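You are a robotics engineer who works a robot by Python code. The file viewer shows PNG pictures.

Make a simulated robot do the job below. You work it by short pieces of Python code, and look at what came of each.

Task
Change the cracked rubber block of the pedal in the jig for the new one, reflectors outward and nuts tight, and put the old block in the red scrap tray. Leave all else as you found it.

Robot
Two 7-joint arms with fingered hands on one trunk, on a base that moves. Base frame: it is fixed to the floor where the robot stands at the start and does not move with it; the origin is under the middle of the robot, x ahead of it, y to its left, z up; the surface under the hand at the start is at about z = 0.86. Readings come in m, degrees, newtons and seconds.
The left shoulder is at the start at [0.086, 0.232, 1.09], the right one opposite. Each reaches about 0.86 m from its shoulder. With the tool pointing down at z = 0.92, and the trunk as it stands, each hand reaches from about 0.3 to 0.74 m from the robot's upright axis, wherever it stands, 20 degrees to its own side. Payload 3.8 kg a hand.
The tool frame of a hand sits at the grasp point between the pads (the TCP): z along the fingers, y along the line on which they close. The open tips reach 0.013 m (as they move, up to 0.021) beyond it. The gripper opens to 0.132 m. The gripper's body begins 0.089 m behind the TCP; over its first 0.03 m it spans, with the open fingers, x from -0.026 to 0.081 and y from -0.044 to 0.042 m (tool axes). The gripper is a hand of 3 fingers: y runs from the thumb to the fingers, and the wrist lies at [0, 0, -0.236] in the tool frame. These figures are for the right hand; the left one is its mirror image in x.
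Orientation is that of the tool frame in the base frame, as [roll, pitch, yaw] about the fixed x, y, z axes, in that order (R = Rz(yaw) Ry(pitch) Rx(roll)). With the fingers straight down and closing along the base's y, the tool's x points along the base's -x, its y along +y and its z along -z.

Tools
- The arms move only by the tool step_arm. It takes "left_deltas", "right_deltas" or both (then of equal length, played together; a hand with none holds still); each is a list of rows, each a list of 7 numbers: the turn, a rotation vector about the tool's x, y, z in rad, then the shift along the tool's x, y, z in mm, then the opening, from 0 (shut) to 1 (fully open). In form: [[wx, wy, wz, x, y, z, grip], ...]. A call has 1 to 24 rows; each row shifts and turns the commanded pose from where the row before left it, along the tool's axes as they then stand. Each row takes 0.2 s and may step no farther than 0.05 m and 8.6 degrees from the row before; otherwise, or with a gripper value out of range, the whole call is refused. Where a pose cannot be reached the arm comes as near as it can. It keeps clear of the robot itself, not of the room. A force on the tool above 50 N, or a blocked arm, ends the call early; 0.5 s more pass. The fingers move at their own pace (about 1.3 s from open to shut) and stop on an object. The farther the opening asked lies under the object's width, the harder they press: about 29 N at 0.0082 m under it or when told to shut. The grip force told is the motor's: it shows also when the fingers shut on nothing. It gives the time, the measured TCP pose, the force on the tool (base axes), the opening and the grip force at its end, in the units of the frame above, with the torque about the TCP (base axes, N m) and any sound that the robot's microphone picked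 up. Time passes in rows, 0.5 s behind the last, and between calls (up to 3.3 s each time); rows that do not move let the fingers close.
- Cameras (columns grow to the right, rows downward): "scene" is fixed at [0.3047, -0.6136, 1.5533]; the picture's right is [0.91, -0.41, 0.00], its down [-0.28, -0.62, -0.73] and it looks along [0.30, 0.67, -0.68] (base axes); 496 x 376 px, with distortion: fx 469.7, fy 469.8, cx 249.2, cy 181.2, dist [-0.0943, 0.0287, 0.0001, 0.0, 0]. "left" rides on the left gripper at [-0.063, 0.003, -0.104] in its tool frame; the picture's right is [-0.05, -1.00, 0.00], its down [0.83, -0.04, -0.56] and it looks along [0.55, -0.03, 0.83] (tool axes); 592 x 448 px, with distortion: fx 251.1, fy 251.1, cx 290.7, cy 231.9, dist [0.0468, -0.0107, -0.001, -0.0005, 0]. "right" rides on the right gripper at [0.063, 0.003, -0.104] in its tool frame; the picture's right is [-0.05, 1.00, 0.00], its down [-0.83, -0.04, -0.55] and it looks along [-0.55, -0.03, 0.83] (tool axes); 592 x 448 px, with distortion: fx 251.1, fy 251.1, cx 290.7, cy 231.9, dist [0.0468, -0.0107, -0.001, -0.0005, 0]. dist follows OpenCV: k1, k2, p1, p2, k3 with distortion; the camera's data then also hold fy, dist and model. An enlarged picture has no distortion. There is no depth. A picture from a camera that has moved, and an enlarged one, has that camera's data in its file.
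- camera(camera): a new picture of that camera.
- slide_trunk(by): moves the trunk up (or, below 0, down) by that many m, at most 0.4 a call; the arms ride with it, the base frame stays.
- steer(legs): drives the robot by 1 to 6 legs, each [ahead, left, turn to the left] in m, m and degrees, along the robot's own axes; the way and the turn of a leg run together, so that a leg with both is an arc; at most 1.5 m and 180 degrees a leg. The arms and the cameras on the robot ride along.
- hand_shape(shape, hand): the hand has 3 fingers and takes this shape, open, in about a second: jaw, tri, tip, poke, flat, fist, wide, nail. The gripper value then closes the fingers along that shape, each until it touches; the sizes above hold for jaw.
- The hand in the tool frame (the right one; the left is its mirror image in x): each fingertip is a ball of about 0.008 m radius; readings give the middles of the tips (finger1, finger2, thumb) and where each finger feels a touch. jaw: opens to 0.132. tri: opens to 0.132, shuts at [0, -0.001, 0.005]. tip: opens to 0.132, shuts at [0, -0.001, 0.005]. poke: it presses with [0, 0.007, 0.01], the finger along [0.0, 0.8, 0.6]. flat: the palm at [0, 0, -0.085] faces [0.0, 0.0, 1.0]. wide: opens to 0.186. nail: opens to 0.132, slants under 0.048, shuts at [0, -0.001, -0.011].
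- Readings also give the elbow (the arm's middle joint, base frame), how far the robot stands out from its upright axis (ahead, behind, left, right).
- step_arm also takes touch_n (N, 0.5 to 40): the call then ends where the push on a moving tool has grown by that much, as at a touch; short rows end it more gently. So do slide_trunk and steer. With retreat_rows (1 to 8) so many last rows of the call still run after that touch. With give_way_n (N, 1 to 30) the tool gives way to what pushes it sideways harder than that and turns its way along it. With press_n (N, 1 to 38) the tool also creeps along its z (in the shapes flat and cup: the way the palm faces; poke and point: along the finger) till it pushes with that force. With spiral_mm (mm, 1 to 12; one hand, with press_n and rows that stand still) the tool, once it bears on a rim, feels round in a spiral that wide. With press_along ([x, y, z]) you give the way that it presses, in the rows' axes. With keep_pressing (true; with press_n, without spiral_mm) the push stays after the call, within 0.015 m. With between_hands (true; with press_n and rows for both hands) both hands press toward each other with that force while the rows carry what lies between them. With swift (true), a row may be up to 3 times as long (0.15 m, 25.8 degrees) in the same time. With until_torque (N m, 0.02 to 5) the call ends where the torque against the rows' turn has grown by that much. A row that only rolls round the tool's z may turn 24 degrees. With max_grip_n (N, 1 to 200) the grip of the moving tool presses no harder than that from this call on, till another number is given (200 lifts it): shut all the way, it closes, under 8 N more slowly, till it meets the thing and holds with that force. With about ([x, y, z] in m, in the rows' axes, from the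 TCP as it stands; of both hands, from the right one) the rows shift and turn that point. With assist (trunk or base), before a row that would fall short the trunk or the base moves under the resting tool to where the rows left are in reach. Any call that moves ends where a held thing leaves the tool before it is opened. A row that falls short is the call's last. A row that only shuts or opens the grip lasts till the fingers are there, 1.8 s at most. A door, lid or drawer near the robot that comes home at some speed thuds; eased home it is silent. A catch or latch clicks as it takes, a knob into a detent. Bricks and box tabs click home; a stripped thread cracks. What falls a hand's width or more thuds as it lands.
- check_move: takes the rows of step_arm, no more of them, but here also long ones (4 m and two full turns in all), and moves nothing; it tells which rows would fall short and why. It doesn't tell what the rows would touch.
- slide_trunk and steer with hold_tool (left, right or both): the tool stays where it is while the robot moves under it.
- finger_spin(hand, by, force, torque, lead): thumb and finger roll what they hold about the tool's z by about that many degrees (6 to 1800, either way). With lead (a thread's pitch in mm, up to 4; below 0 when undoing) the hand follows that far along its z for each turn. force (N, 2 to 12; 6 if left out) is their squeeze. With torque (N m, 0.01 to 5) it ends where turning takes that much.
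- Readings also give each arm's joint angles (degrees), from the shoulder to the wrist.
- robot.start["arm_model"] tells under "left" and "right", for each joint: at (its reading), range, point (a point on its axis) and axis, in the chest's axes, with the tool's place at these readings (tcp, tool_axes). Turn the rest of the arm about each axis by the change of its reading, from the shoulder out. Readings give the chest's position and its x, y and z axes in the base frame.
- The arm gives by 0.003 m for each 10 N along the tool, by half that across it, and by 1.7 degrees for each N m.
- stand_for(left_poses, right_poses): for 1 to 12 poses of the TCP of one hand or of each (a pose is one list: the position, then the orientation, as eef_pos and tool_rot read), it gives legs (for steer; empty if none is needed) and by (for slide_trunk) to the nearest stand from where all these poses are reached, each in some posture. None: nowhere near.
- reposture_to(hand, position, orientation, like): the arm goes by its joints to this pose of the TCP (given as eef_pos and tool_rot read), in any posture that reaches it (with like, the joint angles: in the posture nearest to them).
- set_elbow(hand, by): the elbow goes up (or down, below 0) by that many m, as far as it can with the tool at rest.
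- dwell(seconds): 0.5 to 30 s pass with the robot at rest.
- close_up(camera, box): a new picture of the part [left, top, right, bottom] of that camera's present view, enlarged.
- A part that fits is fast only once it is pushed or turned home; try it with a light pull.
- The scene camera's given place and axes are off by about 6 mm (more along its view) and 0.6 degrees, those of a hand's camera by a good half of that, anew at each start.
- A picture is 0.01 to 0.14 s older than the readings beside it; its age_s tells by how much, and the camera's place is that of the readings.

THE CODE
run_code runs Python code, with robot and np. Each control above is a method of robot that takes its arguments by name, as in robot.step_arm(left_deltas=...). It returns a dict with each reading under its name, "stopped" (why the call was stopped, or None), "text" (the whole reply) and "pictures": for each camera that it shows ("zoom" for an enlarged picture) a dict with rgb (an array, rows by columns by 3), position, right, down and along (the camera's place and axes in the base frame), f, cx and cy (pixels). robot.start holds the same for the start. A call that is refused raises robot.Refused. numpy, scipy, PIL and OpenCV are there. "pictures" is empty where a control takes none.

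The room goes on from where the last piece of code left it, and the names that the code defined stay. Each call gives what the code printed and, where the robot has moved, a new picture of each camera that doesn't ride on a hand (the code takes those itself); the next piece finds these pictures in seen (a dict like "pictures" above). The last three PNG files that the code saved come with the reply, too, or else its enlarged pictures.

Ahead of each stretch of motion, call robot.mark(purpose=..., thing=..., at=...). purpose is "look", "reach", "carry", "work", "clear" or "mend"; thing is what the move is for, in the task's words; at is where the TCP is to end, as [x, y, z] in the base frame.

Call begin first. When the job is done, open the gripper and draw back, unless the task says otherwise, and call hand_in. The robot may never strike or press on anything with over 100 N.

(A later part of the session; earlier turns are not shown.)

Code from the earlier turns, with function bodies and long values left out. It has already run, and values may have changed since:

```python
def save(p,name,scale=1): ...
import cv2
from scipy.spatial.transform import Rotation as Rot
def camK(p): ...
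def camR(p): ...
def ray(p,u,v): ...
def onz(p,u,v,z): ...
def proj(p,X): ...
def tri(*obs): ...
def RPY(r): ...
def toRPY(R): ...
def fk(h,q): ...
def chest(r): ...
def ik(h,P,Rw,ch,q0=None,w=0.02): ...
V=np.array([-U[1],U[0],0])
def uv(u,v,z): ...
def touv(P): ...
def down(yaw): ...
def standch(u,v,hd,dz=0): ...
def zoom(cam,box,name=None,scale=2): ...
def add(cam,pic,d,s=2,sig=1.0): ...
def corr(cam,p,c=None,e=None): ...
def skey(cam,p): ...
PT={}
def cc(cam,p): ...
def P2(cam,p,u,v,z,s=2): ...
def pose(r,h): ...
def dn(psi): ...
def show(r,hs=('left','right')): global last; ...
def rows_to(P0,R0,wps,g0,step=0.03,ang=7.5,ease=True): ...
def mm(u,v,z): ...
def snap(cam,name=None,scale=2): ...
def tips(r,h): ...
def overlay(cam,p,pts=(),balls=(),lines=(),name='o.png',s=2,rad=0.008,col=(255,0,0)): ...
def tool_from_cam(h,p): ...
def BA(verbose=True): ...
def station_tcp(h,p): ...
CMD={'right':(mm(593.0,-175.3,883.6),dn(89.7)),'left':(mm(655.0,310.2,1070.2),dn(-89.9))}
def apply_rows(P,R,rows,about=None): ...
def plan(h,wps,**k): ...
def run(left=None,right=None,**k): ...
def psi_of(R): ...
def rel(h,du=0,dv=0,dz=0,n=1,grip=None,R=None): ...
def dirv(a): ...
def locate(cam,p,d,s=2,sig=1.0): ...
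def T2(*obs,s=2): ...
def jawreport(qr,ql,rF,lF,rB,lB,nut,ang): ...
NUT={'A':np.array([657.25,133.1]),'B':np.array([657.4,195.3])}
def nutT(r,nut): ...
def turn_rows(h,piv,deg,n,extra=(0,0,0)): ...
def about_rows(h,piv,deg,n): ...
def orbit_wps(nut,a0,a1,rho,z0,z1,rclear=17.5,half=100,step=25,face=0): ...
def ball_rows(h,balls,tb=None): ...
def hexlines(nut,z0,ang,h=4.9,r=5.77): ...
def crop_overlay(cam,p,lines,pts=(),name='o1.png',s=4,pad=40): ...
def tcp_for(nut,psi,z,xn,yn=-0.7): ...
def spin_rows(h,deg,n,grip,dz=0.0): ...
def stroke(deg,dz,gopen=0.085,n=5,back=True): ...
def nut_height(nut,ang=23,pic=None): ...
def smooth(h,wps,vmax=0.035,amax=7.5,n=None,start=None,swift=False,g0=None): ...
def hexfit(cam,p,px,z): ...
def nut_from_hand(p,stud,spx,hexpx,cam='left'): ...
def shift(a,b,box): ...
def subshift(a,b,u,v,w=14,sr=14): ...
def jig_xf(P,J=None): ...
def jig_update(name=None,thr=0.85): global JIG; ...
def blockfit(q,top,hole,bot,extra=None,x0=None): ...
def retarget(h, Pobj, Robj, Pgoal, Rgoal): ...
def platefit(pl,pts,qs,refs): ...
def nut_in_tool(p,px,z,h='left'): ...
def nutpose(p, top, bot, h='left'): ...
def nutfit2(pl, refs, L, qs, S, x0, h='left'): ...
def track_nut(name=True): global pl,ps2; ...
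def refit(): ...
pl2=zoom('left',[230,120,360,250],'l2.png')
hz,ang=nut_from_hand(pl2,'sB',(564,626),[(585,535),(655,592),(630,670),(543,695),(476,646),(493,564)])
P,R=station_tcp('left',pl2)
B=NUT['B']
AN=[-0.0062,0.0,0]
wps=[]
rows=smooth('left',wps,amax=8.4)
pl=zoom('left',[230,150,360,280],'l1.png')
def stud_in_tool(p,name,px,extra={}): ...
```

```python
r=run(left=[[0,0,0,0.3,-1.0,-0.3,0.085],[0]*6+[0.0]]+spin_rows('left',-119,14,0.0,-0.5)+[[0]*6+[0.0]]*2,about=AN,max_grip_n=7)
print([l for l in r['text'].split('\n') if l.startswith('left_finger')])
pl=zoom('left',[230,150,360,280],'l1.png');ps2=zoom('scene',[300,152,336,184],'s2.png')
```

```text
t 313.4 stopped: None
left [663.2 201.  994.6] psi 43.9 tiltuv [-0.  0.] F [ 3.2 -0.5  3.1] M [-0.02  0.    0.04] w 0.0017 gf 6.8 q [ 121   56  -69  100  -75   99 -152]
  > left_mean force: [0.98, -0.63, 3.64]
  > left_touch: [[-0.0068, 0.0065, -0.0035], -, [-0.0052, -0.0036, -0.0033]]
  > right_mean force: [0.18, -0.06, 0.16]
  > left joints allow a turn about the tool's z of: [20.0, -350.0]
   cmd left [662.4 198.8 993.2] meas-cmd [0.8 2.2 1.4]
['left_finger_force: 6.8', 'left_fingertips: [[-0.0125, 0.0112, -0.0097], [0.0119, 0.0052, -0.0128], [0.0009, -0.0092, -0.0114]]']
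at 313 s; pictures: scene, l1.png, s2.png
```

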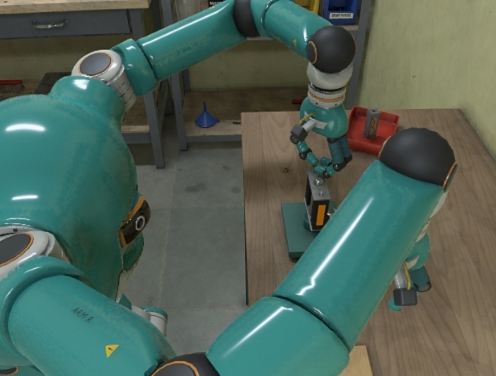

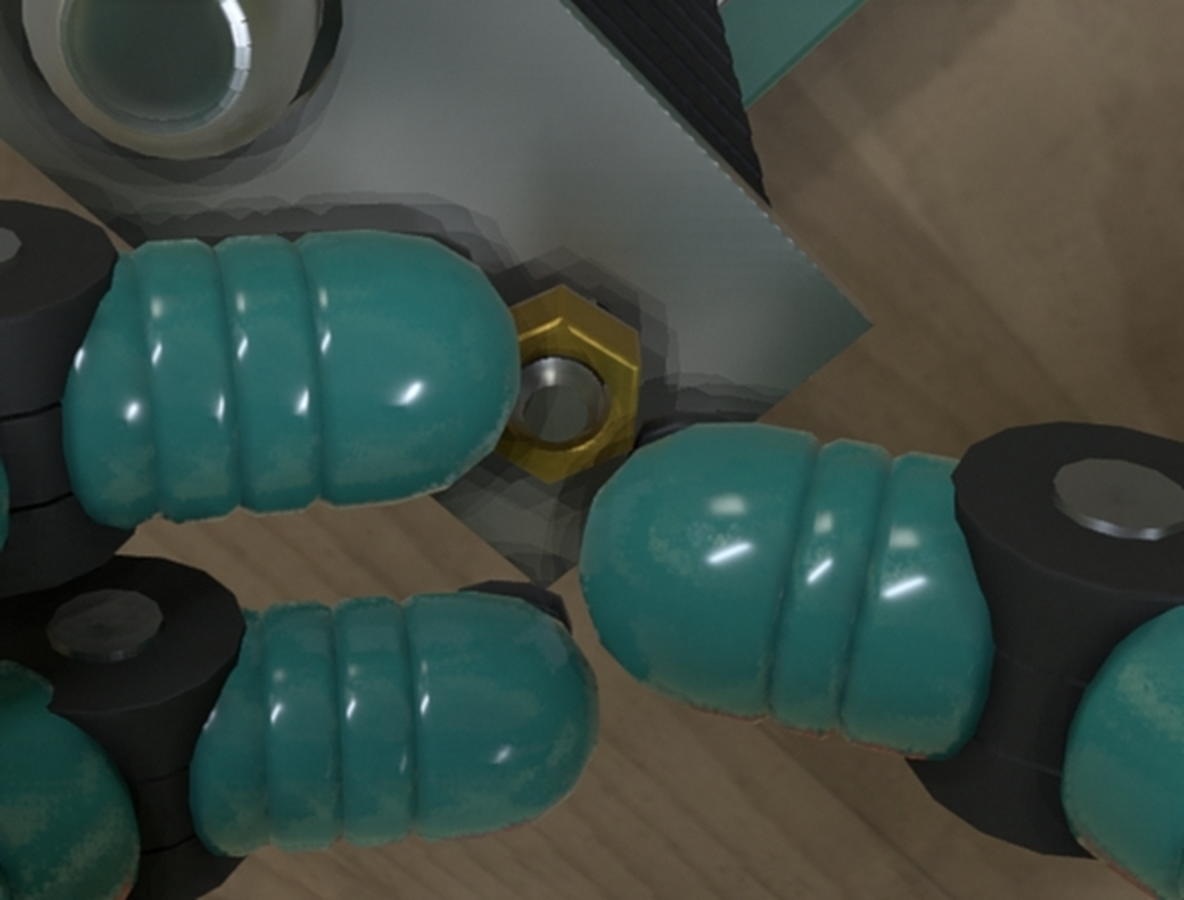

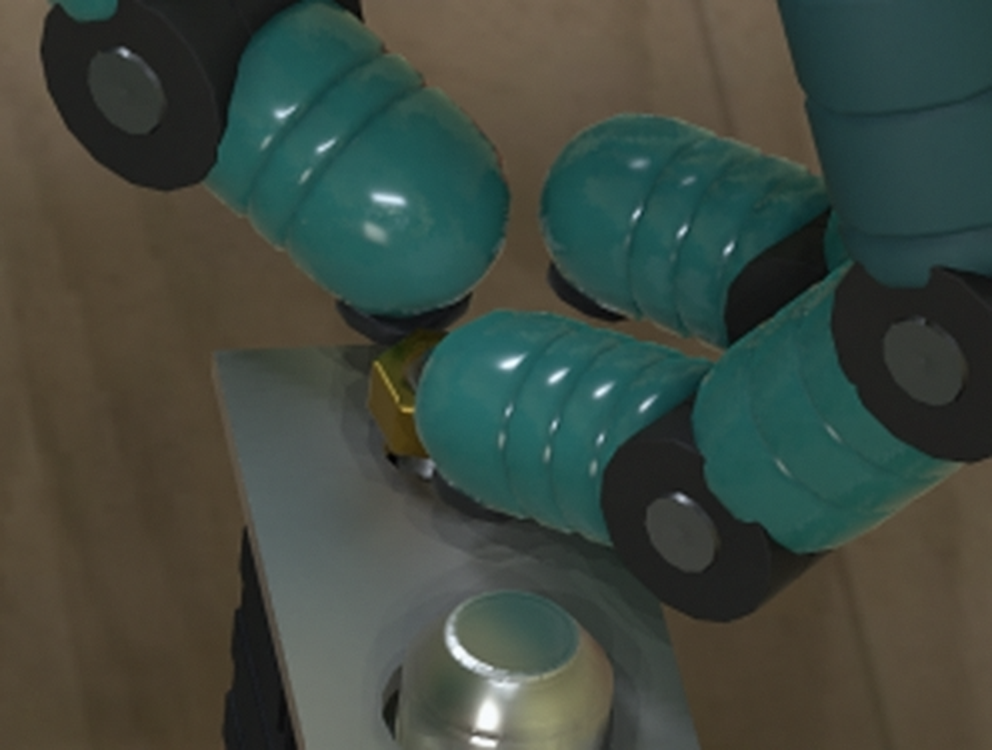

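```python
r=run(left=[[0]*6+[0.085]]+spin_rows('left',119,6,0.085,0.0),about=AN,swift=True)
pl=zoom('left',[230,150,360,280],'l1.png')
def auto_nut(p,name,ang0=None,z0=3.0,show_=None):
    """fit stud top disc and brass outline in the hand camera: returns nut height, vertex angle, stud in tool"""
    im=p['rgb'].astype(float);m=((im[...,0]-im[...,2])/(im[...,0]+im[...,2]+8))
    mask=(m>0.42).astype(np.uint8)
    n,lab,st,cen=cv2.connectedComponentsWithStats(mask)
    q=cc('left',p);c0=proj(q,[PT[name]])[0]
    k=min(range(1,n),key=lambda i:np.linalg.norm(cen[i]-c0)+(1e3 if st[i,4]<800 else 0))
    ys,xs=np.nonzero(lab==k);hull=cv2.convexHull(np.c_[xs,ys].astype(np.int32))[:,0]
    return hull,mask,lab==k
hull,mask,comp=auto_nut(pl,'sB')
from PIL import Image
v=pl['rgb'].copy();v[comp]=[255,0,255];Image.fromarray(v).resize((1184,900)).save('l2.png')
```

```text
t 315.9 stopped: None
left [654.  197.5 992.9] psi 163.2 tiltuv [-0.1 -0.1] F [-0.2 -0.1  0.5] M [-0.01 -0.01  0.01] w 0.0117 gf 0.1 q [128  58 -79 102 -70  92 -33]
  > left joints allow a turn about the tool's z of: [140.0, -230.0]
   cmd left [652.  196.3 993.2] meas-cmd [ 2.   1.2 -0.3]
at 316 s; pictures: scene, l1.png, l2.png
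```

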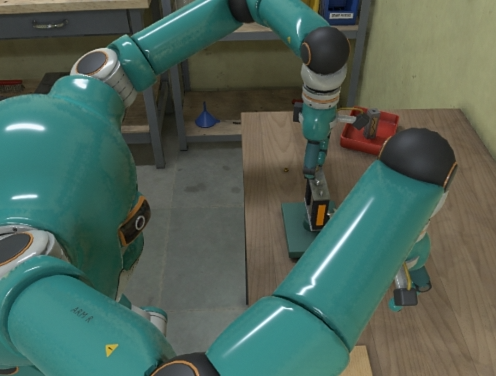

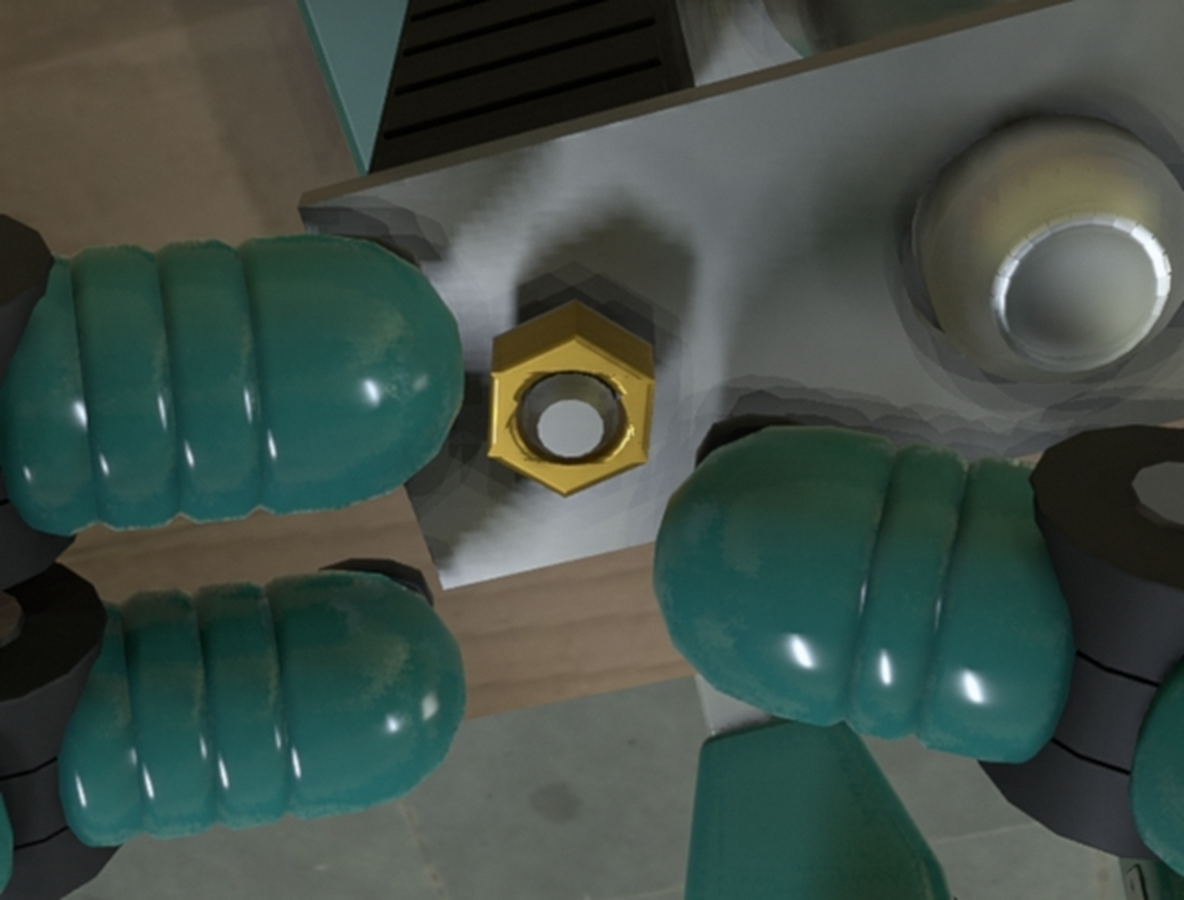

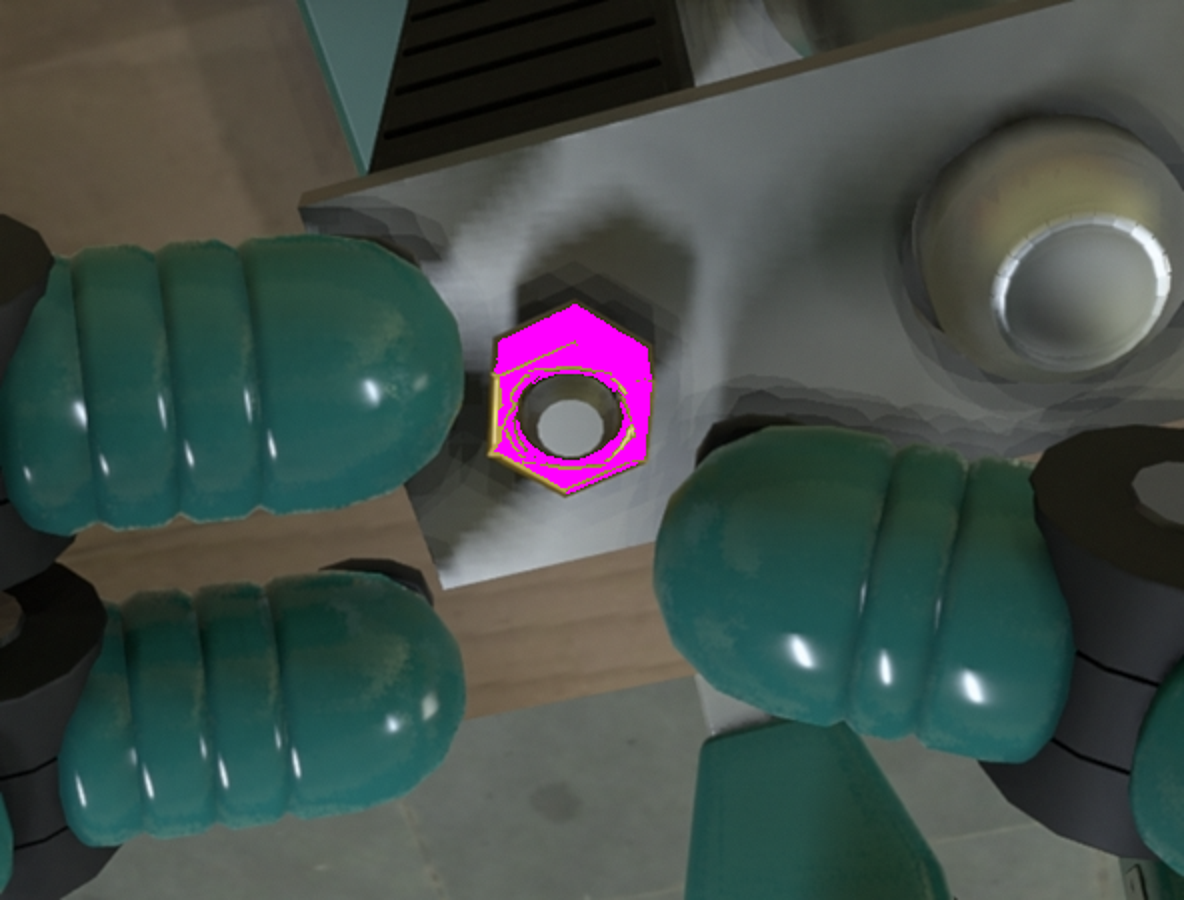

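```python
hz,ang=nut_from_hand(pl,'sB',(571,428),[(576,335),(654,380),(647,462),(566,496),(489,456),(492,373)])
stud_in_tool(pl,'sB',(571,428),{'dome':(1083,292)})
SREF=(pl,(571,428))
def find_stud(p,ref=None):
    ref=ref or SREF
    d,mx=subshift(ref[0],p,ref[1][0],ref[1][1],w=20,sr=32);return np.array(ref[1])+d,mx
def cw_stroke(dz=-0.33,deg=119,n=8,fix=(0,0,0),back=True):
    rows=[[0,0,0,*map(float,fix),0.085]] if np.any(fix) else []
    rows+=[[0]*6+[0.0]]+spin_rows('left',-deg,n,0.0,dz)
    if back: rows+=[[0]*6+[0.085]]+spin_rows('left',deg,6,0.085,0)
    return rows
for i in range(3):
    r=run(left=cw_stroke(),about=AN,swift=True)
    pl=zoom('left',[230,150,360,280],'l%d.png'%i)
    px,mx=find_stud(pl);print('stud px',px.round(1),round(mx,2))
    if abs(px[0]-571)>25 or mx<0.6: break
```

```text
locate left 0.1 [ 0.07 -0.48 -0.19]
nut underside above plate 3.36 angle 43.3 res 1.3
  locate left 2.38 [-0.38 -0.16 -0.59]
true tcp [652.59 196.88 993.06] 163.3 stud top in tool [-5.8   0.13 -7.  ]
t 320.9 stopped: None
left [652. 197. 994.] psi 162.8 tiltuv [-0.4  0.1] F [-0.1  0.5 -0.7] M [-0.04  0.01 -0.01] w 0.0106 gf 0.0 q [129  58 -80 102 -70  92 -34]
  > left joints allow a turn about the tool's z of: [140.0, -230.0]
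   cmd left [652.  196.3 992.9] meas-cmd [-0.   0.7  1.1]
stud px [550.9 406.6] 0.96
t 325.7 stopped: None
left [653.3 197.4 993.7] psi 163.0 tiltuv [-0.2 -0.2] F [-0.3  0.3  0.7] M [ 0.   -0.01  0.  ] w 0.0102 gf 0.1 q [128  58 -79 102 -70  92 -34]
  > left joints allow a turn about the tool's z of: [140.0, -230.0]
   cmd left [652.  196.3 992.5] meas-cmd [1.3 1.1 1.2]
stud px [566.3 411.9] 0.91
t 330.6 stopped: None
left [653.4 198.2 993.1] psi 163.1 tiltuv [-0.   0.2] F [ 0.   0.  -0.2] M [-0.03  0.04  0.04] w 0.0115 gf 0.0 q [130  58 -80 102 -69  92 -34]
  > left joints allow a turn about the tool's z of: [140.0, -230.0]
   cmd left [652.  196.3 992.2] meas-cmd [1.4 1.9 0.9]
stud px [595.5 415.2] 0.89
at 331 s; pictures: scene, l0.png, l1.png, l2.png
```

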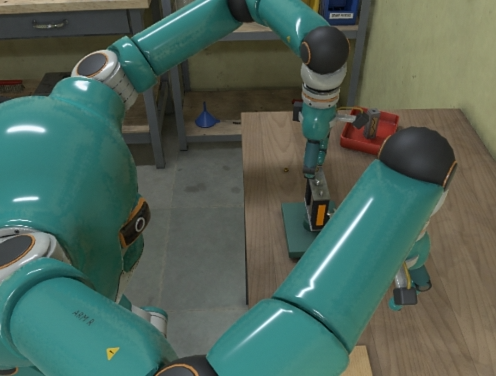

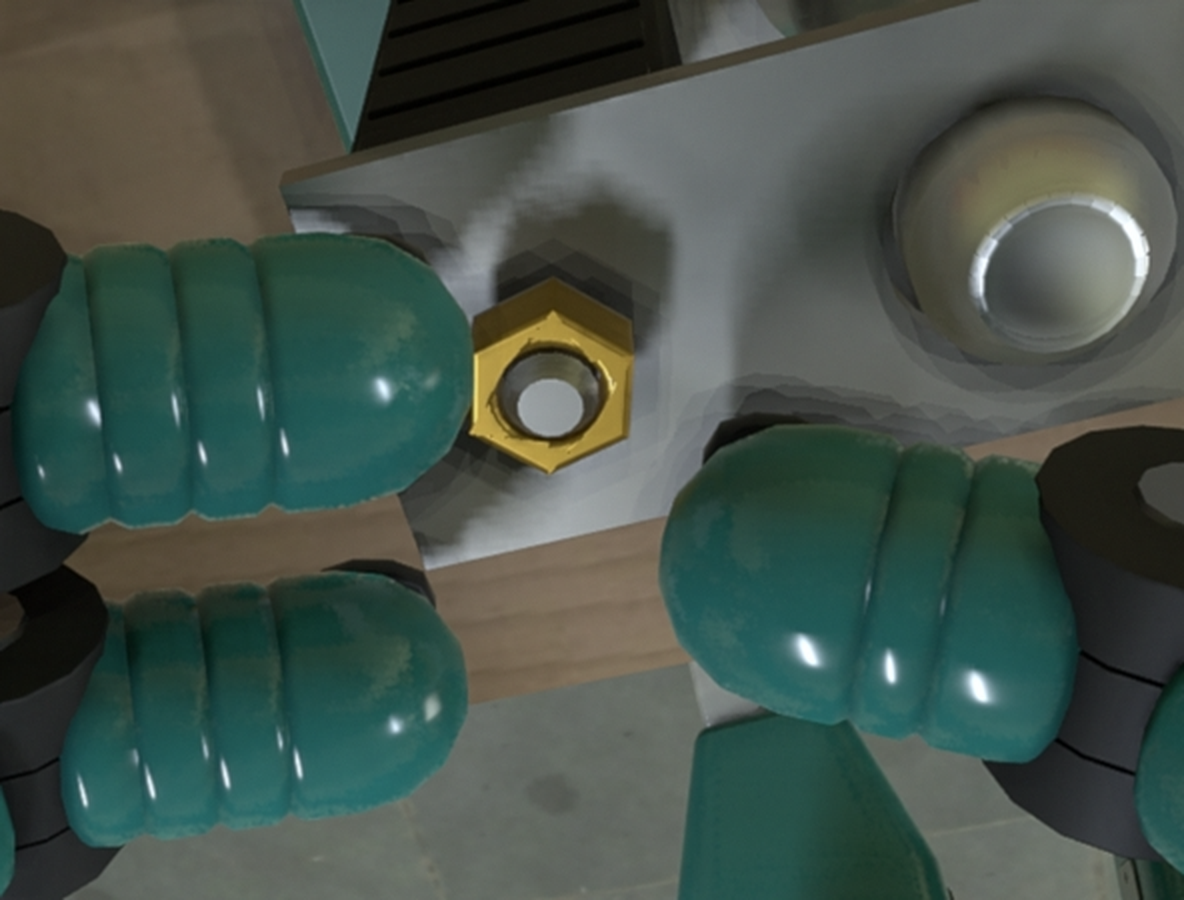

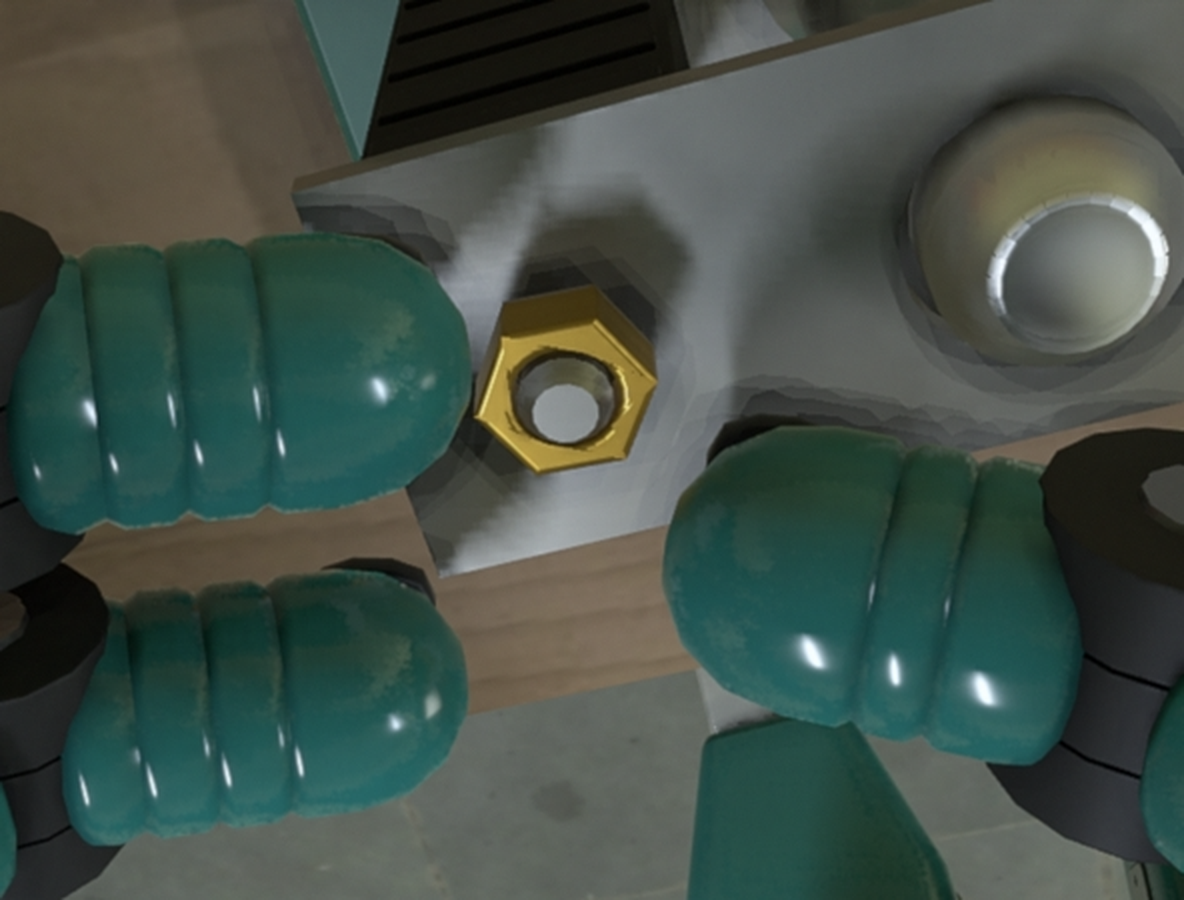

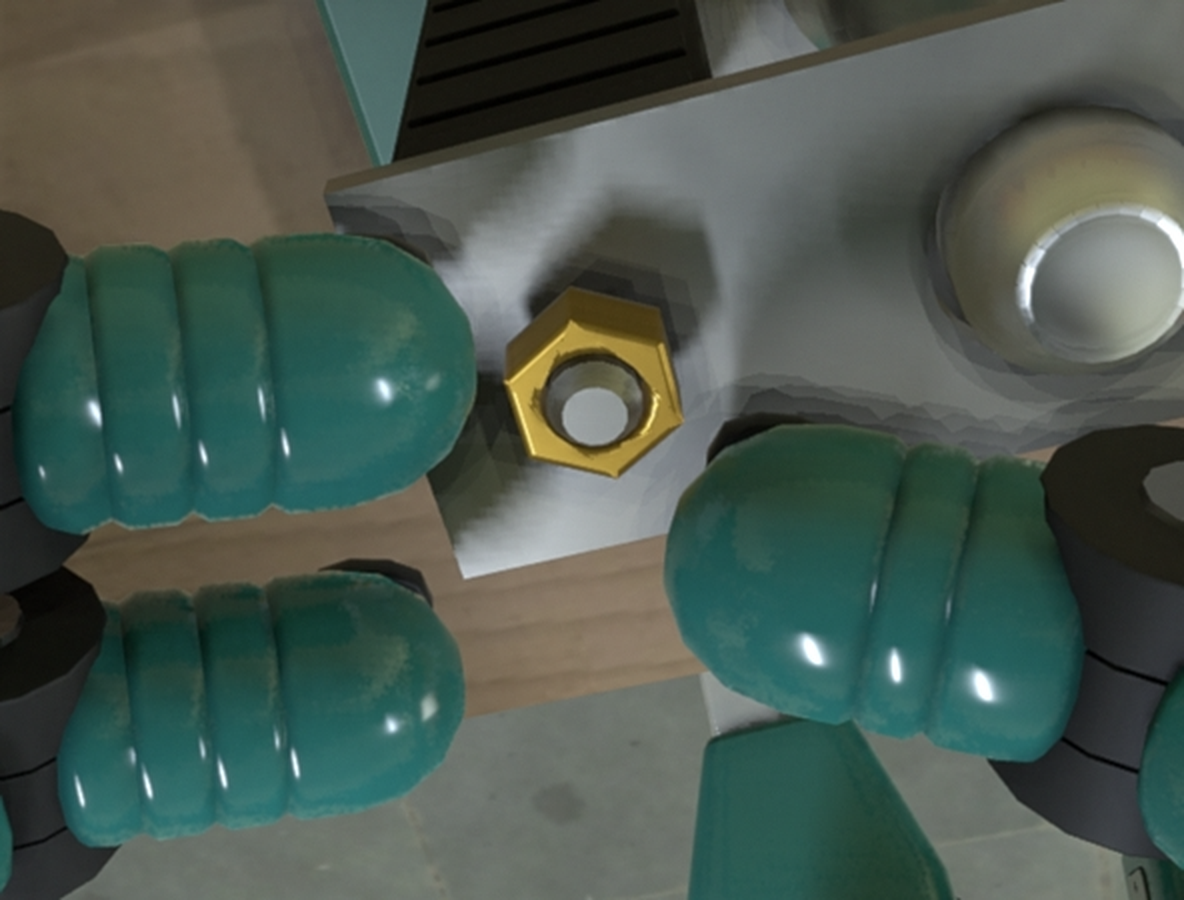

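```python
for px,hx in [((551,407),[(554,310),(634,356),(629,437),(550,474),(472,432),(472,352)]),((566,412),[(595,320),(658,382),(628,457),(538,473),(475,416),(502,337)]),((595,415),[(573,320),(665,340),(683,421),(615,478),(529,458),(505,383)])]:
    print(np.array(px)-np.mean(hx,0))
hz,ang=nut_from_hand(pl,'sB',(595,415),[(573,320),(665,340),(683,421),(615,478),(529,458),(505,383)])
t=stud_in_tool(pl,'sB',(595,415),{'dome':(1108,285)})
pr=zoom('right',[305,385,350,425],'r1.png')
ps2=zoom('scene',[300,152,336,184],'s2.png')
```

```text
[-0.8333 13.5   ]
[ 0.  14.5]
[ 0. 15.]
  locate left 0.2 [-0.82 -0.39  0.26]
nut underside above plate 2.77 angle 0.9 res 3.2
  locate left 0.87 [-1.19 -0.06 -0.4 ]
true tcp [652.76 198.48 993.86] 163.2 stud top in tool [-6.1 -1.4 -6.2]
at 331 s; pictures: r1.png, s2.png
```

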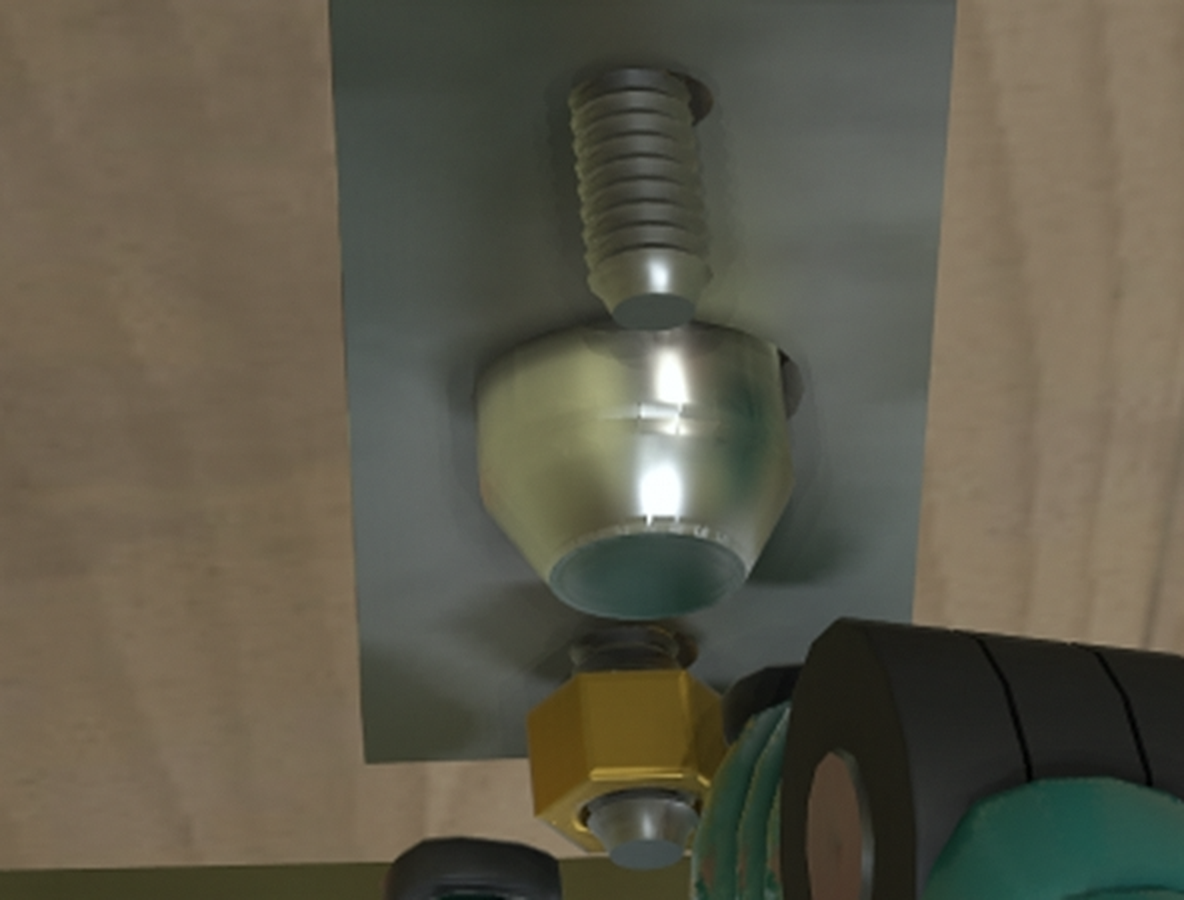

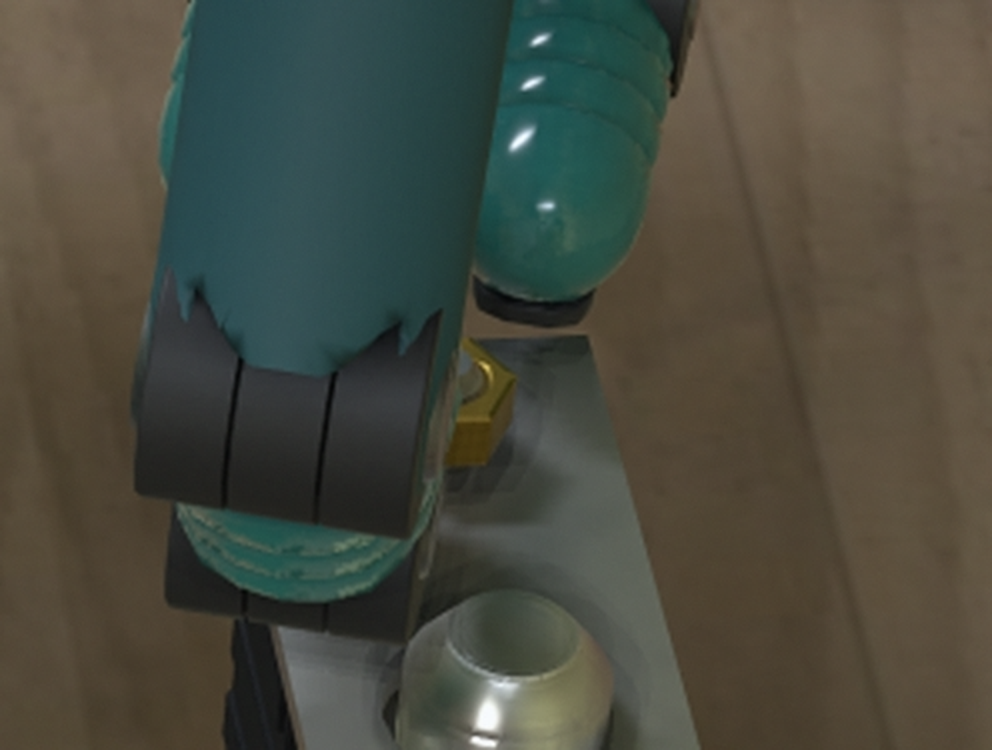

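```python
rows=[[0,0,0,-0.5,-1.2,1.45,0.085]]+spin_rows('left',-40,4,0.085,0)
r=run(left=rows,about=AN,swift=True)
pl=zoom('left',[215,130,385,280],'l0.png')
pr=zoom('right',[305,390,350,430],'r1.png')
```

```text
t 332.0 stopped: None
left [655.9 201.  992.1] psi 122.9 tiltuv [-0.3  0.3] F [ 1.4  1.3 -0.7] M [0.02 0.02 0.03] w 0.0115 gf 0.0 q [126  57 -76 102 -71  95 -73]
  > left joints allow a turn about the tool's z of: [100.0, -270.0]
   cmd left [654.7 198.4 990.8] meas-cmd [1.2 2.6 1.3]
at 332 s; pictures: scene, l0.png, r1.png
```

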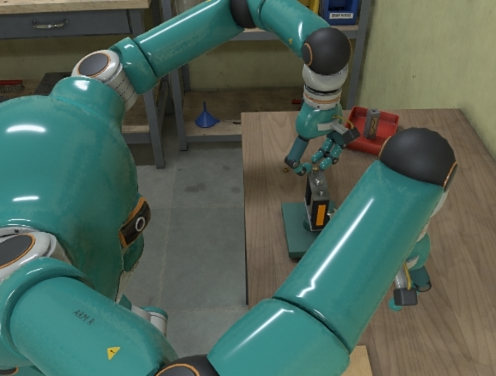

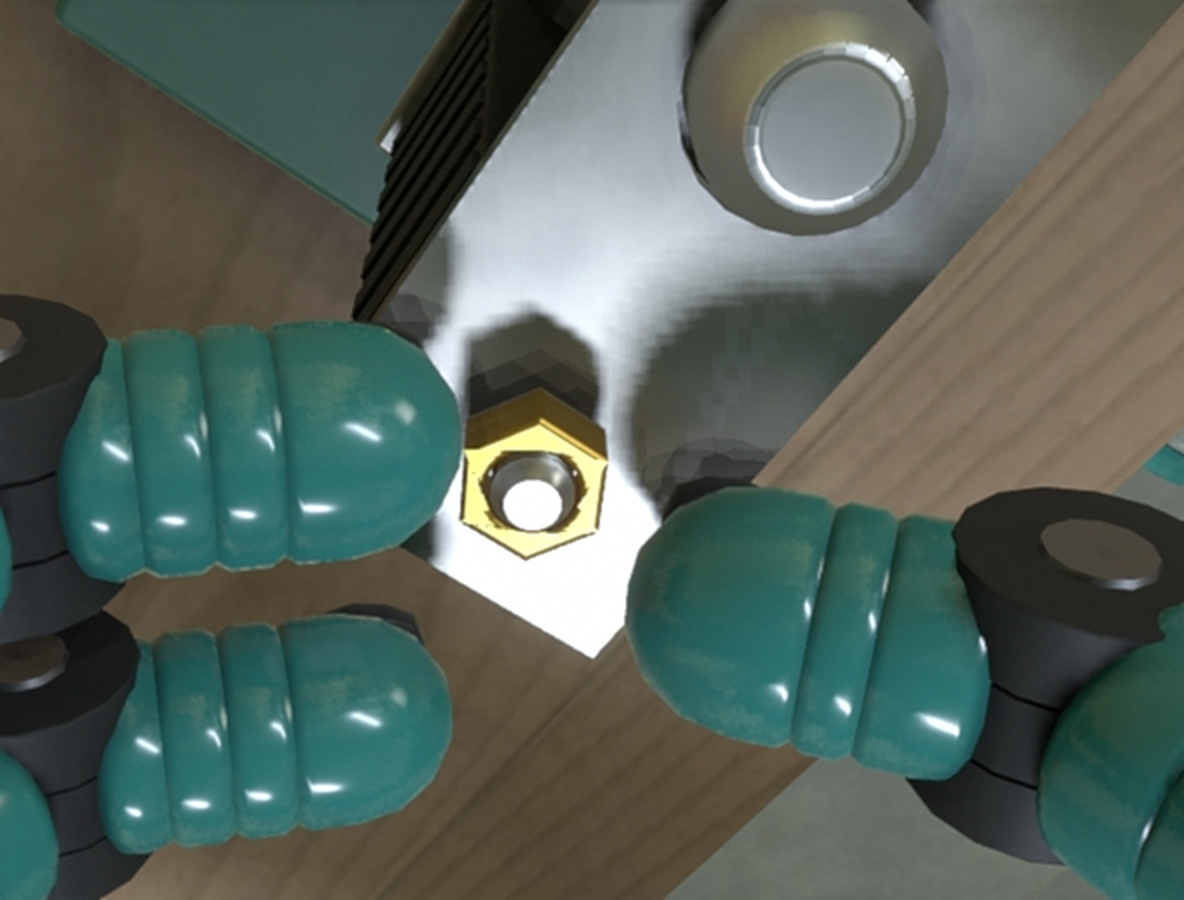

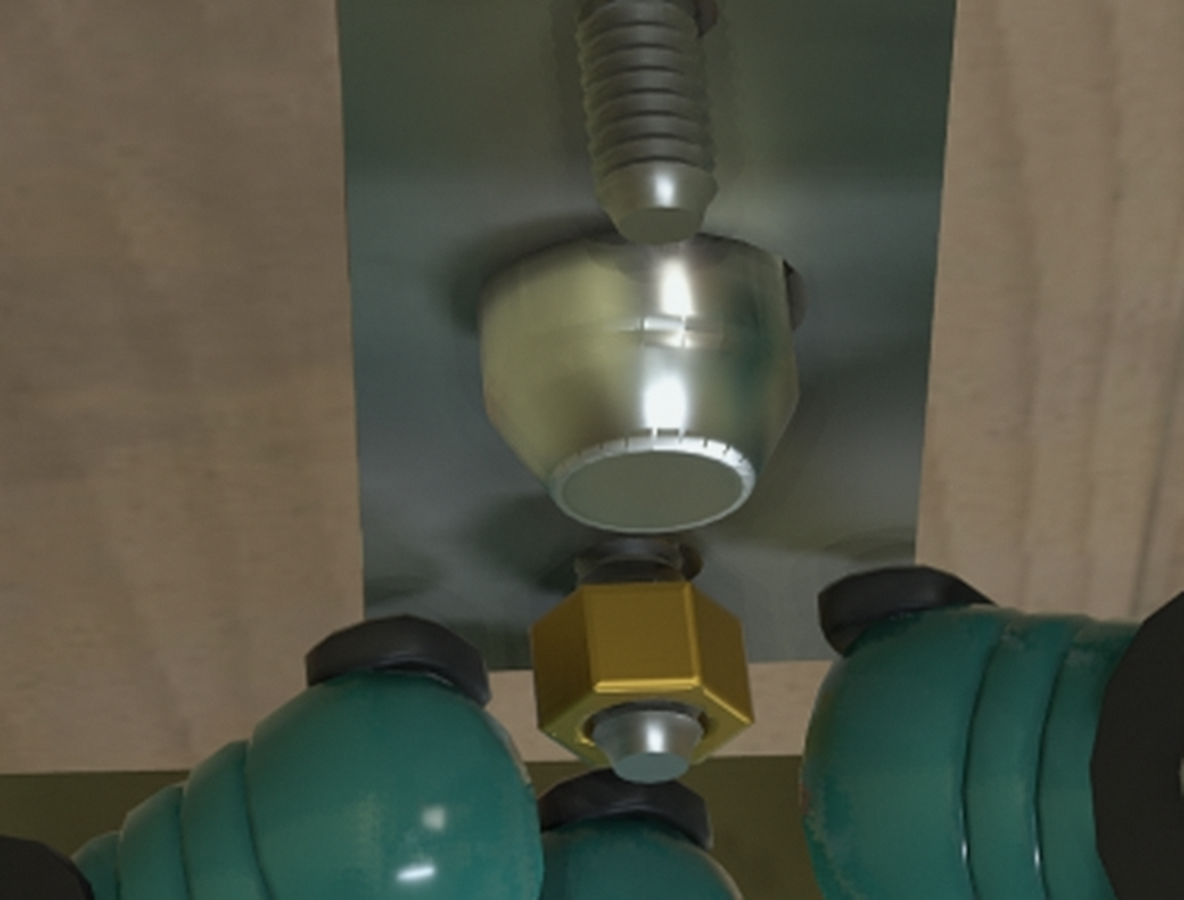

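```python
t=stud_in_tool(pl,'sB',(532,504),{'dome':(830,130)})
qr=locate('right',pr,{'sA':(657,224),'dome':(651,487),'sB':(649,766)})
def side_height(qr,nut,ang,row):
    vs=[np.array(nut)+5.7*dirv(ang+60*k) for k in range(6)];vs.sort(key=lambda v:v[1]);c=(vs[0]+vs[1])/2
    zs=np.arange(989,997,0.02);rw=((proj(qr,[mm(*c,z) for z in zs])+.5)*2-.5)[:,1]
    return round(float(np.interp(row,rw,zs)-990.6),2)
print(side_height(qr,NUT['B'],1,582))
```

```text
locate left 1.09 [-0.65  0.03 -0.5 ]
true tcp [654.58 199.41 991.32] 122.9 stud top in tool [-5.32  0.83 -8.77]
  locate right 1.08 [-1.86  0.38 -0.46]
2.81
at 332 s; pictures: none, as the robot has not moved
```

```python
r=run(left=[[0,0,0,0.2,0.5,0,0.085],[0]*6+[0.0]]+spin_rows('left',-79,10,0.0,0.0)+[[0]*6+[0.0]]*2,about=AN,max_grip_n=12)
print([l for l in r['text'].split('\n') if l.startswith('left_finger')])
pl0=zoom('left',[215,130,385,280],'l0.png')
r=run(left=[[0]*6+[0.085]]+spin_rows('left',119,6,0.085,0.0),about=AN,swift=True)
pl=zoom('left',[215,130,385,280],'l1.png')
pr=zoom('right',[305,390,350,430],'r1.png')
```

```text
t 335.0 stopped: None
left [663.5 199.7 993.5] psi 43.6 tiltuv [-0.1 -0.1] F [-3.9  2.1  2.1] M [-0.02 -0.02 -0.01] w 0.0 gf 11.9 q [ 121   56  -69  100  -75   99 -153]
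  > left_mean force: [-3.41, 3.18, 2.67]
  > left_touch: [[-0.0072, 0.0047, -0.0035], -, [-0.0046, -0.0052, -0.0032]]
  > right_mean force: [0.5, 0.03, 0.09]
  > left joints allow a turn about the tool's z of: [20.0, -350.0]
   cmd left [662.8 197.9 990.8] meas-cmd [0.7 1.8 2.7]
['left_finger_force: 11.9', 'left_fingertips: [[-0.0122, 0.01, -0.0099], [0.0117, 0.0017, -0.0139], [0.0002, -0.0097, -0.0111]]']
t 338.6 stopped: None
left [654.3 196.9 992.1] psi 163.2 tiltuv [-0.1 -0.1] F [ 0.9  0.5 -0.5] M [0.   0.   0.04] w 0.0118 gf 0.1 q [128  58 -79 102 -70  92 -33]
  > left joints allow a turn about the tool's z of: [140.0, -230.0]
   cmd left [652.5 195.4 990.8] meas-cmd [1.8 1.5 1.3]
at 339 s; pictures: scene, l0.png, l1.png, r1.png
```

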